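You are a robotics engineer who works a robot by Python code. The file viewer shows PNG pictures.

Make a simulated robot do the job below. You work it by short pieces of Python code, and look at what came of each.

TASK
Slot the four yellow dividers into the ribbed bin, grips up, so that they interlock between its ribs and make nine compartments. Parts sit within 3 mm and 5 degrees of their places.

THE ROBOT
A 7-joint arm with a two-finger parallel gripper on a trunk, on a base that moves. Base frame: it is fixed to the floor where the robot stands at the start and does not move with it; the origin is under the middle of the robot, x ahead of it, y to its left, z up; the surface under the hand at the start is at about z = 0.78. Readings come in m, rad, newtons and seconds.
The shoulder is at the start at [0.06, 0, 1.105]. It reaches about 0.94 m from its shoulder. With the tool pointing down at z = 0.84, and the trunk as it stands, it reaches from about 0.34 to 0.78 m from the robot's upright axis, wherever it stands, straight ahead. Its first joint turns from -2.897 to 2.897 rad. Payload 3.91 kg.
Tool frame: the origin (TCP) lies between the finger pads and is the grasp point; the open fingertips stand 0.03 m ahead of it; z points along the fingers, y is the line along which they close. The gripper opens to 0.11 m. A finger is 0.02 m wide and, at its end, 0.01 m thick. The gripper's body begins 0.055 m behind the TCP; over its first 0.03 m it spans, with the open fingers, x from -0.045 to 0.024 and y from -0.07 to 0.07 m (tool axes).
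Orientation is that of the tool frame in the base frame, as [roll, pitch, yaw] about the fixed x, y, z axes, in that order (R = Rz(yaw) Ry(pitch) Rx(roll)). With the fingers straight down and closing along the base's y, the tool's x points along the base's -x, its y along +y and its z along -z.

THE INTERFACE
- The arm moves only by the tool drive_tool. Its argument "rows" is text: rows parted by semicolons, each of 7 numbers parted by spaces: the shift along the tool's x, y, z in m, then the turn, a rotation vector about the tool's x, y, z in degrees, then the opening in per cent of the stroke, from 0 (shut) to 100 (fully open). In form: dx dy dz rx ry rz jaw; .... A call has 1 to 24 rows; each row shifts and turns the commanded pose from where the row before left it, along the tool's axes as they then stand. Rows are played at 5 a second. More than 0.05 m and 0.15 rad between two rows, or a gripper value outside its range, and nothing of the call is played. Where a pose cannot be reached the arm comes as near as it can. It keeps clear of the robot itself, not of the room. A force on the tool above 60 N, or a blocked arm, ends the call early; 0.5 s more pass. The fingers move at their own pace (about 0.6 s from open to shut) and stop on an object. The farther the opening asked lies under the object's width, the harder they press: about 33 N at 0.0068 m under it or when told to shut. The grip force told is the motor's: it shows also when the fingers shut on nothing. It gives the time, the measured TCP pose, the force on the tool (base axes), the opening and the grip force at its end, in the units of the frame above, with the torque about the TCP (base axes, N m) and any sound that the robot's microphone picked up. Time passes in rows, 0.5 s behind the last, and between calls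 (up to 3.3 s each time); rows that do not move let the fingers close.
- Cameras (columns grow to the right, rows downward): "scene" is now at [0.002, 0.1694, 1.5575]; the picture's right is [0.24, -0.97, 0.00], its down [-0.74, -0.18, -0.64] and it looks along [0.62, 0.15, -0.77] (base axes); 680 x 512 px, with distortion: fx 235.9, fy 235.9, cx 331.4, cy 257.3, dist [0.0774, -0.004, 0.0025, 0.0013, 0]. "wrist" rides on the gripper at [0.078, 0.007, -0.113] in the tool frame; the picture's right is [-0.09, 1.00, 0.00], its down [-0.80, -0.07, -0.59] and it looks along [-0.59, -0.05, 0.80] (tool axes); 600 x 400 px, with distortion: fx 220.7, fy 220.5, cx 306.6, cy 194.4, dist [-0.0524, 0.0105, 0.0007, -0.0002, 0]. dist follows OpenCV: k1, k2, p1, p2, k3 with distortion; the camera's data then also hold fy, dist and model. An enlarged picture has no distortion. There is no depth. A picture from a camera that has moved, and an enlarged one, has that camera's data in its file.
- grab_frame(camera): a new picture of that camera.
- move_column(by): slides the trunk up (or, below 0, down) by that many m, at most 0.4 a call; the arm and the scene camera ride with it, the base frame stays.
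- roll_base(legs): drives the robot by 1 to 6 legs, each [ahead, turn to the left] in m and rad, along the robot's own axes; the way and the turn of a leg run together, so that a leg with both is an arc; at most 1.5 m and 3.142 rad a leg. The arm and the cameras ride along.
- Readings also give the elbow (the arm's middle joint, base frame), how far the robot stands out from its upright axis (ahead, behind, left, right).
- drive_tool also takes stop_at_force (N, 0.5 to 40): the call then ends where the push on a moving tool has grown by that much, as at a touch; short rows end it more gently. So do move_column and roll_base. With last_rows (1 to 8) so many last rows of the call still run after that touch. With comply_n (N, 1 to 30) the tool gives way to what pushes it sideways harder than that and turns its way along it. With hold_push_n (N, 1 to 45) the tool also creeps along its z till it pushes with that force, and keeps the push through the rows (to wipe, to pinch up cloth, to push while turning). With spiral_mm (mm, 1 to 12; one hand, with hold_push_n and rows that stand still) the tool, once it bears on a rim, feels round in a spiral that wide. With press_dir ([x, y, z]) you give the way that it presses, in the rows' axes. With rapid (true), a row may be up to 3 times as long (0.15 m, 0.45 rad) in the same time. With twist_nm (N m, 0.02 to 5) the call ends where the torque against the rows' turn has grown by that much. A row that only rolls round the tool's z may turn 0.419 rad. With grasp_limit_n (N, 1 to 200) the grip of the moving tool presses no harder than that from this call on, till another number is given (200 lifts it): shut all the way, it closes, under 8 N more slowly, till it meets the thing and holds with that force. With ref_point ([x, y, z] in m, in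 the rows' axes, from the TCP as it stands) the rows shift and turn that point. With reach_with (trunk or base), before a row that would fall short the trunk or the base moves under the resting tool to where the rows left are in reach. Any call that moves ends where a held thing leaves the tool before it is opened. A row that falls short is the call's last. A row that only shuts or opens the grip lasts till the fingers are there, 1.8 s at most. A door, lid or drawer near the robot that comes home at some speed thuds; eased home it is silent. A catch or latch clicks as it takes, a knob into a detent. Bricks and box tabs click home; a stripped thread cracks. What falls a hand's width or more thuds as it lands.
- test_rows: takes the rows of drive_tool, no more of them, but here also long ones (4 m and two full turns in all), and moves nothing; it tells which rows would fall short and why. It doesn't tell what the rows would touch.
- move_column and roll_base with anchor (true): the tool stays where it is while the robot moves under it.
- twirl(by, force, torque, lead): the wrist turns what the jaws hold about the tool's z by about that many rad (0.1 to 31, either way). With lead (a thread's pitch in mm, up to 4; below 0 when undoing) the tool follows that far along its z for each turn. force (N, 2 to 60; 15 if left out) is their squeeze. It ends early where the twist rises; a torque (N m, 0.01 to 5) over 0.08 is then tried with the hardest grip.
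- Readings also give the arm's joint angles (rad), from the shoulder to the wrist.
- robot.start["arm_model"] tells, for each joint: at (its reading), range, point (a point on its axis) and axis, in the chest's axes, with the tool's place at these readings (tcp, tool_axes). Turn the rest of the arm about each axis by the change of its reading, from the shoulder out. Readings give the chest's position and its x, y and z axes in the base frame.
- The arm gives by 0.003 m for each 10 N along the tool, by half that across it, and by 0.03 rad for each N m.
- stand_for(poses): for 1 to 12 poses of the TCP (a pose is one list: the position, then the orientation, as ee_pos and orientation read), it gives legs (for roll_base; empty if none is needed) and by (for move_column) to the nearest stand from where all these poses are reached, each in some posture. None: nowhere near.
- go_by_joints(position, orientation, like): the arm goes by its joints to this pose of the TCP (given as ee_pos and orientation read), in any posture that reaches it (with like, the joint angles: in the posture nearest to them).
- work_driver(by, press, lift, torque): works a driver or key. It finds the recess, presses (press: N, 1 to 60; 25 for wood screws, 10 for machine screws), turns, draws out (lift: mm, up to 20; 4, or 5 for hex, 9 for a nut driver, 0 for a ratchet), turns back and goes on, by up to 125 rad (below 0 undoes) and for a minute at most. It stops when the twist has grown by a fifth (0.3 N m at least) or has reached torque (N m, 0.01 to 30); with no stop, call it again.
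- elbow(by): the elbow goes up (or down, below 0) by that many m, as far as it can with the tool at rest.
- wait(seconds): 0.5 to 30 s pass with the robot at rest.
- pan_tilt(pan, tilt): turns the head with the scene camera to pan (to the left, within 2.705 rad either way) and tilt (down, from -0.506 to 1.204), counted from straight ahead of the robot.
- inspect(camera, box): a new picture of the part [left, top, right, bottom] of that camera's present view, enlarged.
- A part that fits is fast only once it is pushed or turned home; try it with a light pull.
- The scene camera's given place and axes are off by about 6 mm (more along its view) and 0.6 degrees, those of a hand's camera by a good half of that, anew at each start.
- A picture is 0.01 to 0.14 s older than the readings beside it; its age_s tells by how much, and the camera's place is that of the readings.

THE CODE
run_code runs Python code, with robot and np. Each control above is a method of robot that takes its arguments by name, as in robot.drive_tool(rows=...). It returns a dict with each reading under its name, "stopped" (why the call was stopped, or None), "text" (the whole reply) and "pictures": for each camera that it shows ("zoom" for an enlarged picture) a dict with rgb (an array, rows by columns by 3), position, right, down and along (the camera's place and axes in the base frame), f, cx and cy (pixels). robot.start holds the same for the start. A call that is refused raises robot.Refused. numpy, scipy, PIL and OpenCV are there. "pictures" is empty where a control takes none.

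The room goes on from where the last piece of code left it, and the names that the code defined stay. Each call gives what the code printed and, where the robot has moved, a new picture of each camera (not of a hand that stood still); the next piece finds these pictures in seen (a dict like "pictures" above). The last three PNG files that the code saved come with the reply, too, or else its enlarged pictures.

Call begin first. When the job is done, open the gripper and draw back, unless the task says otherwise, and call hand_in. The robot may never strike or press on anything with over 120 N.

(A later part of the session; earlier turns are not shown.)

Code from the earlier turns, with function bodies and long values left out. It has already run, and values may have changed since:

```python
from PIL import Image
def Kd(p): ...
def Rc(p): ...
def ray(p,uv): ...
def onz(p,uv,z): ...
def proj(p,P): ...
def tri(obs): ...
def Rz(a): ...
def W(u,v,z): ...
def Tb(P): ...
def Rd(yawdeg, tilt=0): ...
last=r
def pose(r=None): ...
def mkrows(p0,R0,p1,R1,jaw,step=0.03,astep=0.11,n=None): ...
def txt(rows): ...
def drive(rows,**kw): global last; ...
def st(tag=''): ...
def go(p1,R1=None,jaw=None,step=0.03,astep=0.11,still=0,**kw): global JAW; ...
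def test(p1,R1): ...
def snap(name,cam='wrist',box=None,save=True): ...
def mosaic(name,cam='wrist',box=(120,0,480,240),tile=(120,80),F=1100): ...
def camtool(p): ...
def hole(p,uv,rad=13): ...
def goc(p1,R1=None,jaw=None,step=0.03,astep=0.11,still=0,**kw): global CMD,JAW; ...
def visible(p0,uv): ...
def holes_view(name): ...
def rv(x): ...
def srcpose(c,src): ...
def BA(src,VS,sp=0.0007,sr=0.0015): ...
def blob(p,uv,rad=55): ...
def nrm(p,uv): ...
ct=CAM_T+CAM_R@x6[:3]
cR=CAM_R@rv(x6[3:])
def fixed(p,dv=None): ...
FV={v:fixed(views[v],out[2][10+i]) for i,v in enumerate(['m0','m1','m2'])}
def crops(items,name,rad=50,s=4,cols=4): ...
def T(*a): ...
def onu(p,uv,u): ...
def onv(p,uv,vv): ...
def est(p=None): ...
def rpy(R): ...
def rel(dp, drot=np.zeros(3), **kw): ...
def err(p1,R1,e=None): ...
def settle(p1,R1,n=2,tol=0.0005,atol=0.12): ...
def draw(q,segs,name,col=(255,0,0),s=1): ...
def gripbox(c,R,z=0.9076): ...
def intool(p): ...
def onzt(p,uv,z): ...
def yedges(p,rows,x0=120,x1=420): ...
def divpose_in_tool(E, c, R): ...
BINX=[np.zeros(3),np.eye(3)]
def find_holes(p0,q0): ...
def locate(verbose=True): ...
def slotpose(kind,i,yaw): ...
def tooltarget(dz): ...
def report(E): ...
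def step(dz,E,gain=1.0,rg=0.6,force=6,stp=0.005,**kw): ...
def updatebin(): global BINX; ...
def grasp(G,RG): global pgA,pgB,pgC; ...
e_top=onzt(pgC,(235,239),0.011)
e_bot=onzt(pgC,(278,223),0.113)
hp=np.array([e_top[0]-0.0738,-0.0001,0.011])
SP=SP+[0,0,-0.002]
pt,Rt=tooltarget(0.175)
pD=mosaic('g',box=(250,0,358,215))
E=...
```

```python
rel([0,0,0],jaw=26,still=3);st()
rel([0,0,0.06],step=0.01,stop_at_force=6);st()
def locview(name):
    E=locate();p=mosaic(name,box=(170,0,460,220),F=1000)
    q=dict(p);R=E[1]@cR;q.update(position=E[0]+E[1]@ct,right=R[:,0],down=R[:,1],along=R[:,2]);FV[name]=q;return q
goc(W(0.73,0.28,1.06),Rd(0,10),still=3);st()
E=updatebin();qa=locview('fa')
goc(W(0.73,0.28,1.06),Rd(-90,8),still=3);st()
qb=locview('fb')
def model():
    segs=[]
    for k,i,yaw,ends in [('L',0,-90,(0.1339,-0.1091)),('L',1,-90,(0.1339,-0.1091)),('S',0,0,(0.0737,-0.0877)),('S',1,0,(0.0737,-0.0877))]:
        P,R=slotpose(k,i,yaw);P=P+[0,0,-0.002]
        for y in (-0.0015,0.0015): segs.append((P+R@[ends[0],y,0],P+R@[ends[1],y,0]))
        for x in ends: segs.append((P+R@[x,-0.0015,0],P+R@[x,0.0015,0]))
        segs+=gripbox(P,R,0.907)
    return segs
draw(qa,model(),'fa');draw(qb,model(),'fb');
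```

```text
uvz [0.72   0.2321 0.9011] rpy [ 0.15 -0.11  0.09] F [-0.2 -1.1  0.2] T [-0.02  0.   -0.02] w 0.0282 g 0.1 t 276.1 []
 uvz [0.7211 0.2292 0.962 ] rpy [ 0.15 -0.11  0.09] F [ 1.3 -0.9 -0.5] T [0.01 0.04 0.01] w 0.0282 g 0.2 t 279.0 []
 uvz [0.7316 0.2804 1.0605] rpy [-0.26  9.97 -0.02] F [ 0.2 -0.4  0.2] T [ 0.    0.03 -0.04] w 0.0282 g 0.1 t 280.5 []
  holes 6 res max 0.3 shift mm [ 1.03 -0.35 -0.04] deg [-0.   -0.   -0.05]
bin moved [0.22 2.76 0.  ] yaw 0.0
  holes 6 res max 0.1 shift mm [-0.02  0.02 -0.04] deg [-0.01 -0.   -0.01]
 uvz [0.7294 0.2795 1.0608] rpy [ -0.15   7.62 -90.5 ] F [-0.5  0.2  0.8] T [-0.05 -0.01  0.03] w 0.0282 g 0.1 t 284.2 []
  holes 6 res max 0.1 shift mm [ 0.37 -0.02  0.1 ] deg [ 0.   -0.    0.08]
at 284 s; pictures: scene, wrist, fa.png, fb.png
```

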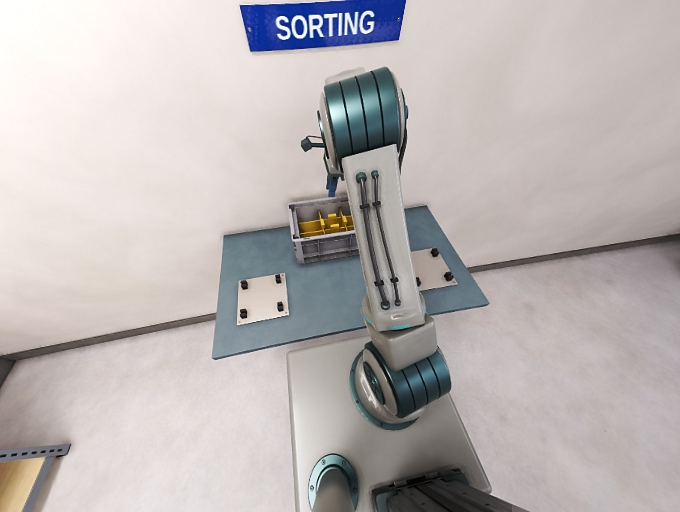

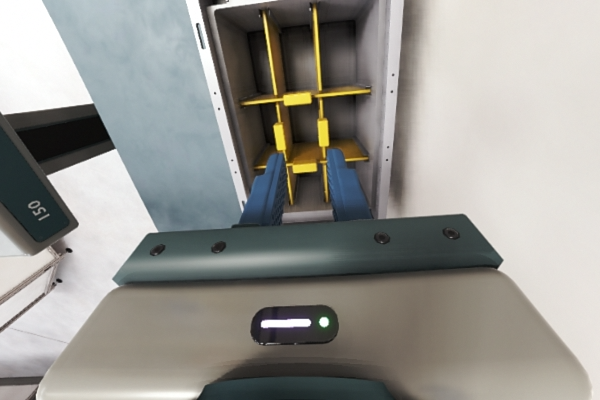

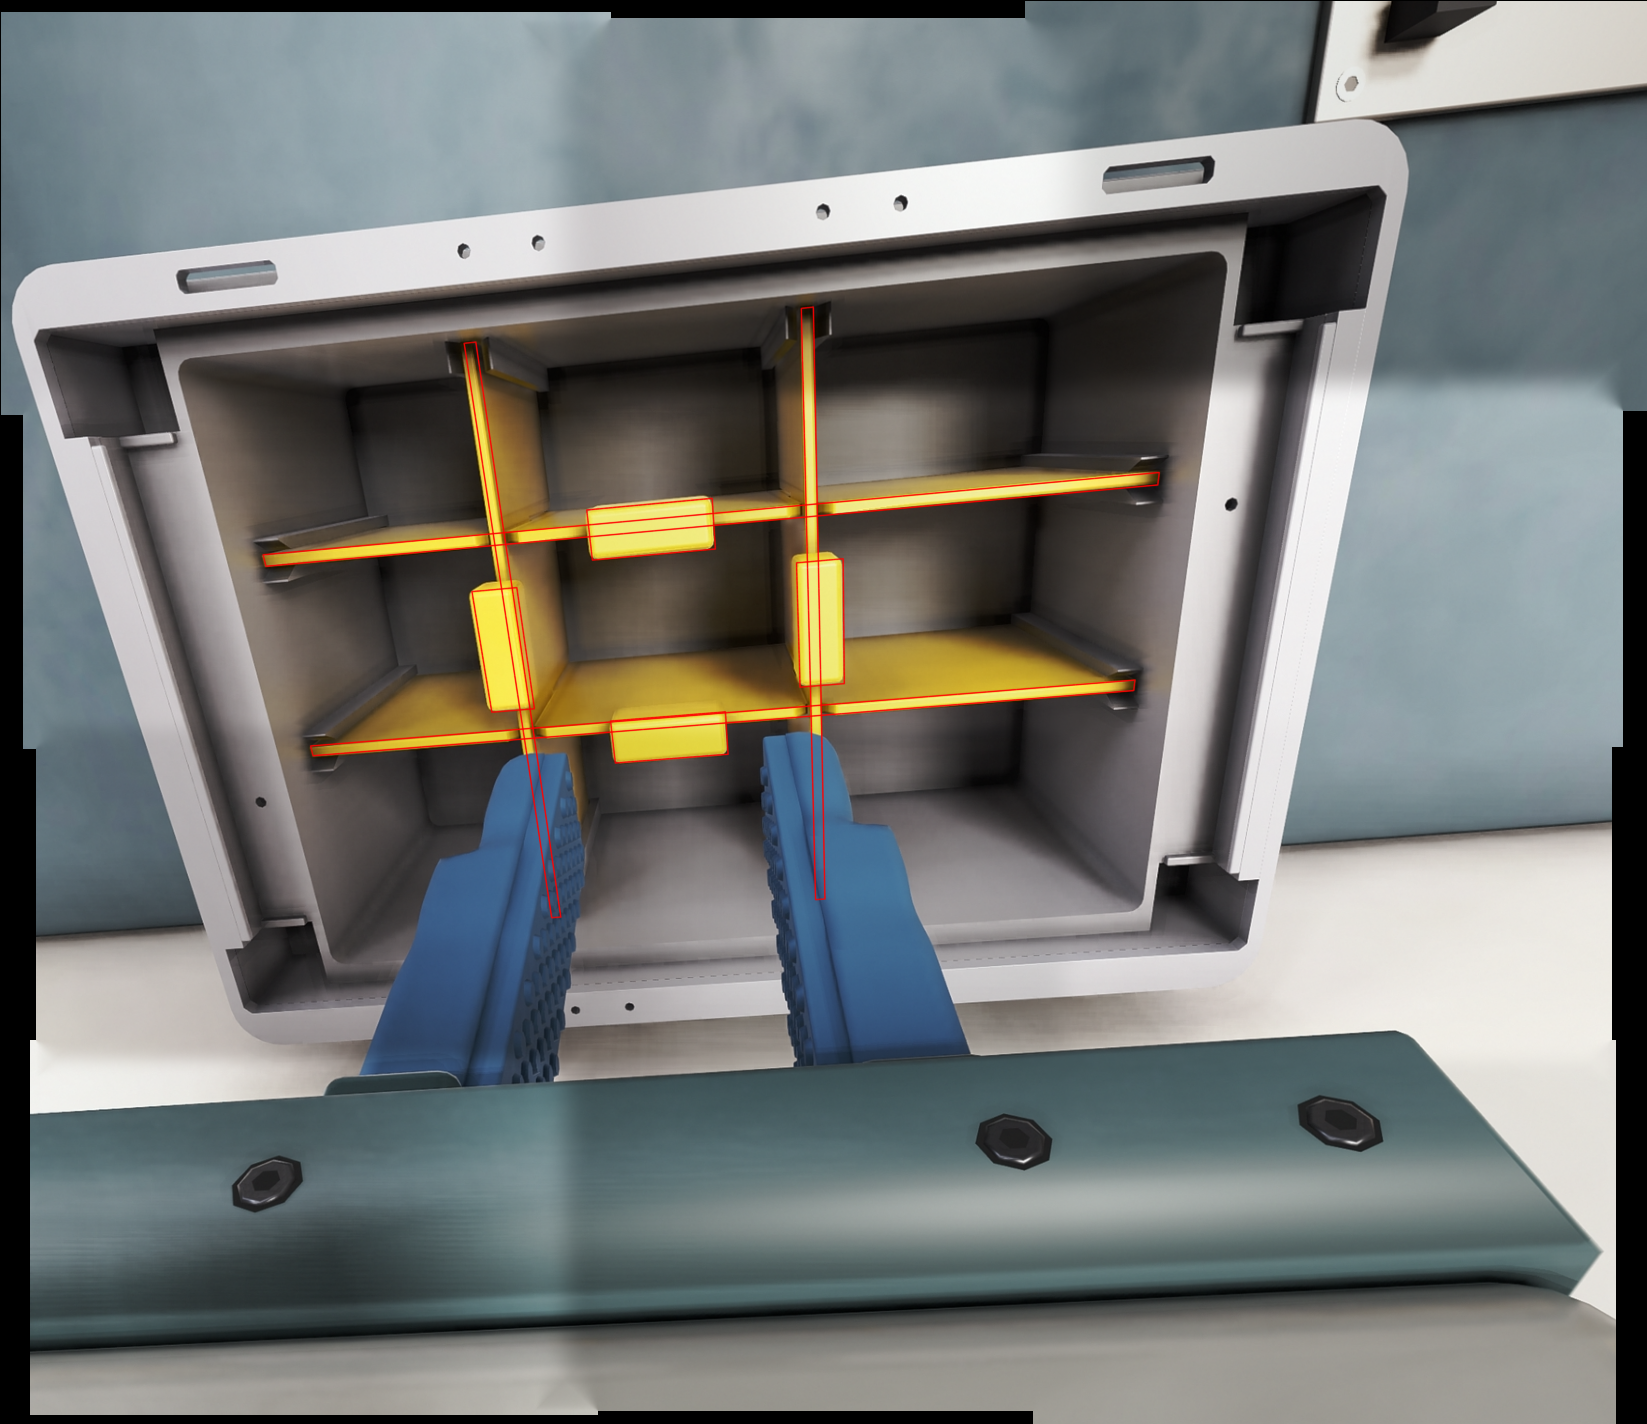

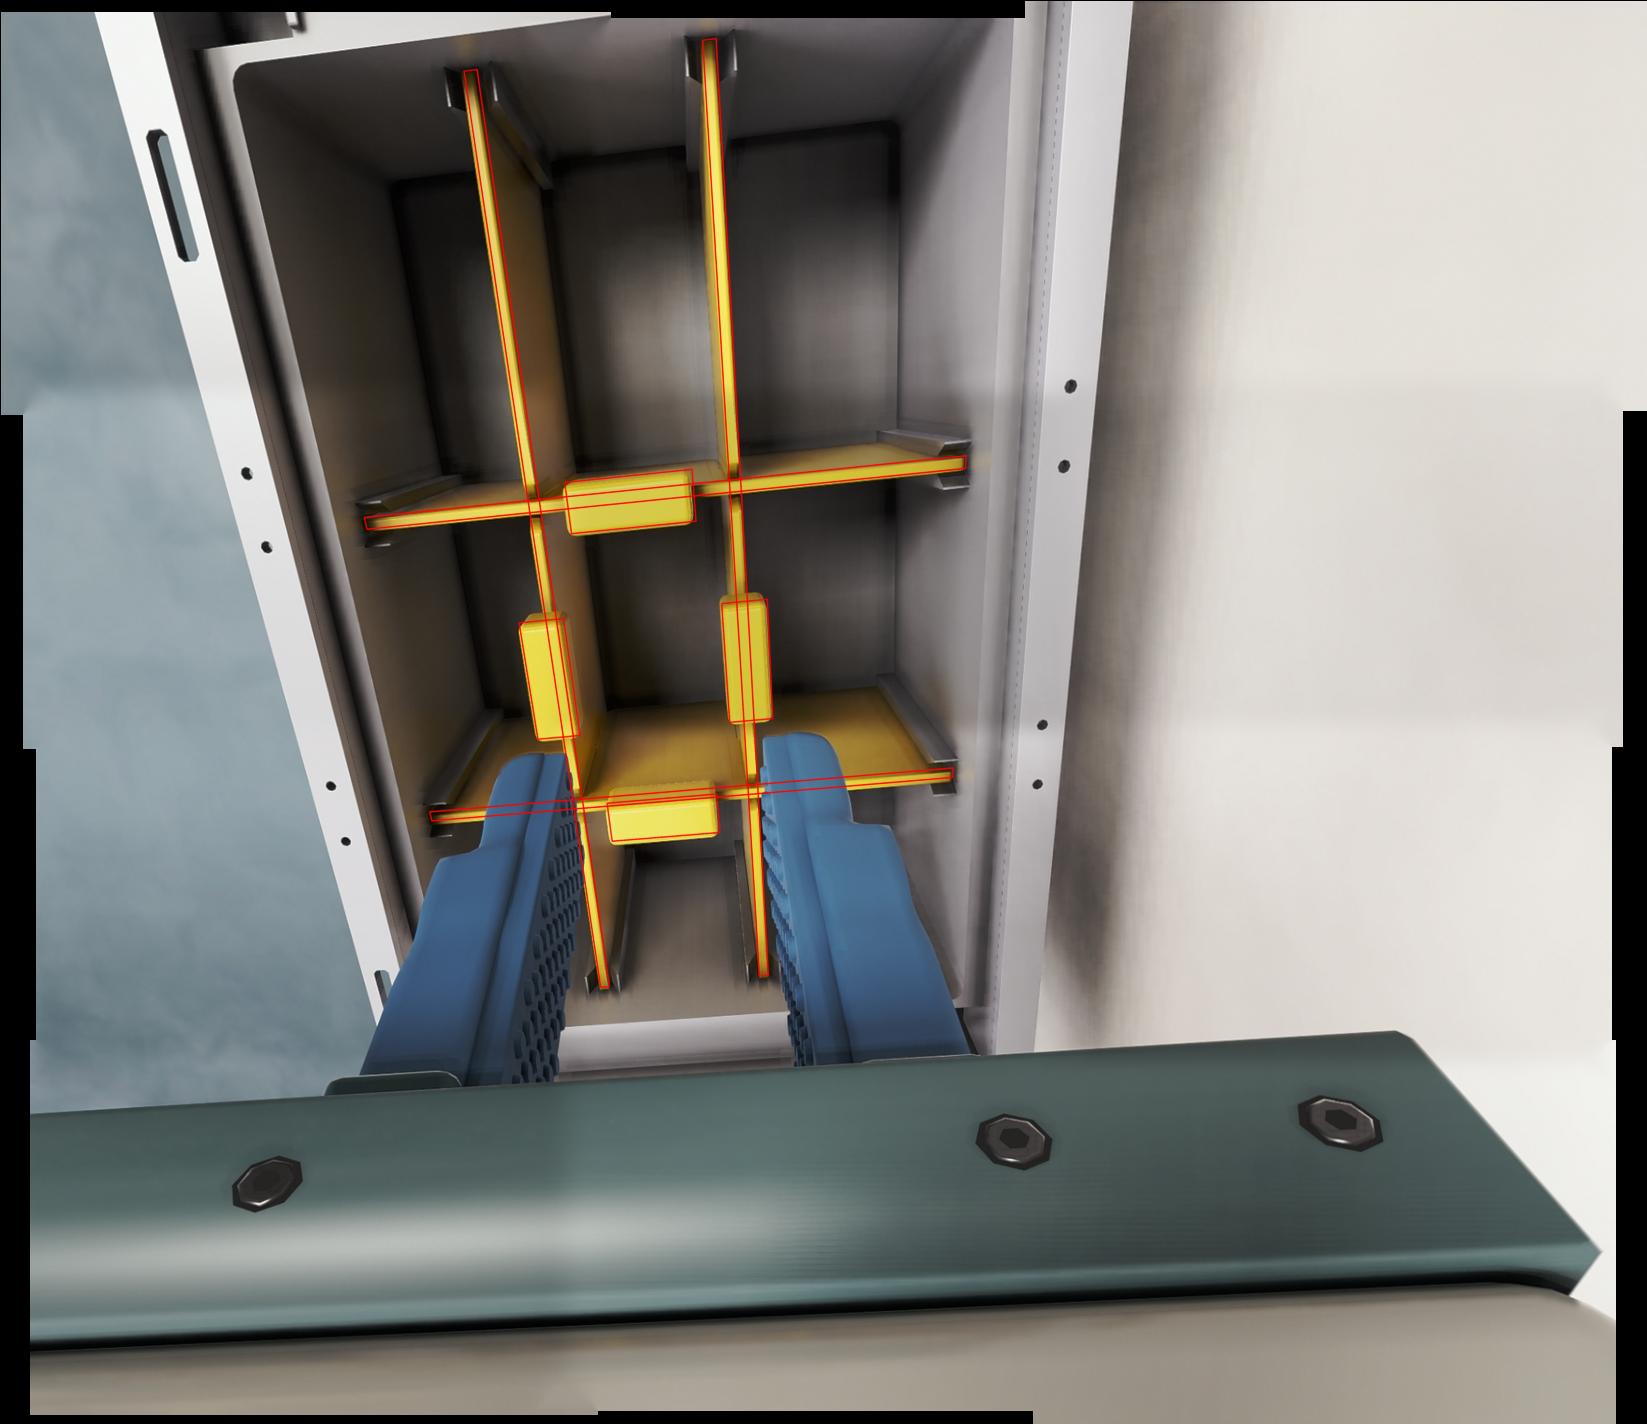

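```python
print('rib foot',onu(FV['m0'],(746,809),0.803),onu(FV['m0'],(977,792),0.803),onv(FV['m2'],(897,924),0.1693))
print('long bottom',onu(qa,(700,652),0.7472),'short bottom',onv(qb,(790,693),0.2305))
goc(W(0.66,0.25,1.12),Rd(-45,0),jaw=100);goc(W(0.55,0.12,1.14),Rd(0,0),still=3);st()
robot.wait(seconds=2)
p=snap('s','scene',box=[280,180,385,270])
```

```text
rib foot [0.803  0.2256 0.7866] [0.803  0.3113 0.7873] [0.7457 0.1693 0.787 ]
long bottom [0.7472 0.2809 0.7891] short bottom [0.7692 0.2305 0.788 ]
 uvz [0.5479 0.1208 1.1385] rpy [ 0.09 -0.29 -0.42] F [ 0.3 -0.2 -0.2] T [ 0.01 -0.02 -0.01] w 0.1099 g 0.1 t 288.7 []
at 291 s; pictures: scene, wrist, s.png
```

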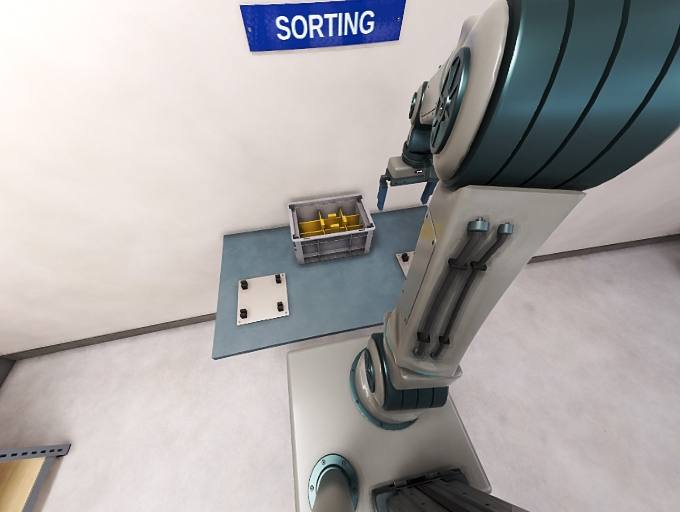

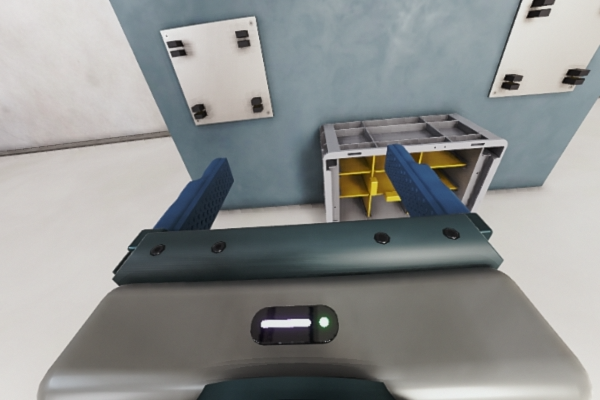

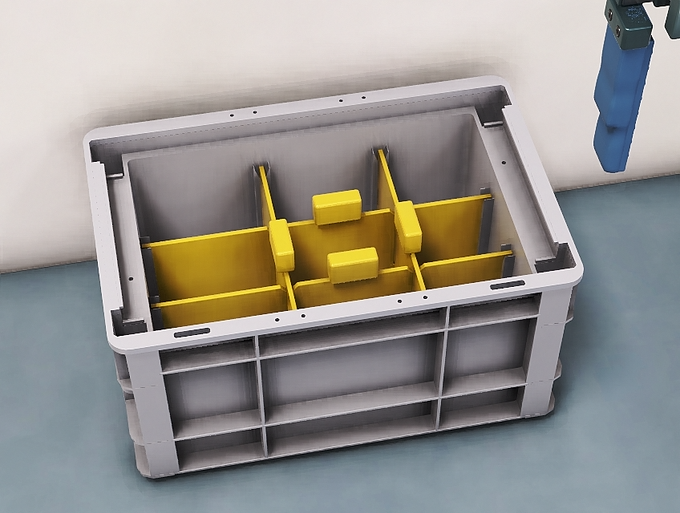

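Request:
hand_in()

```text
Handed in.
```

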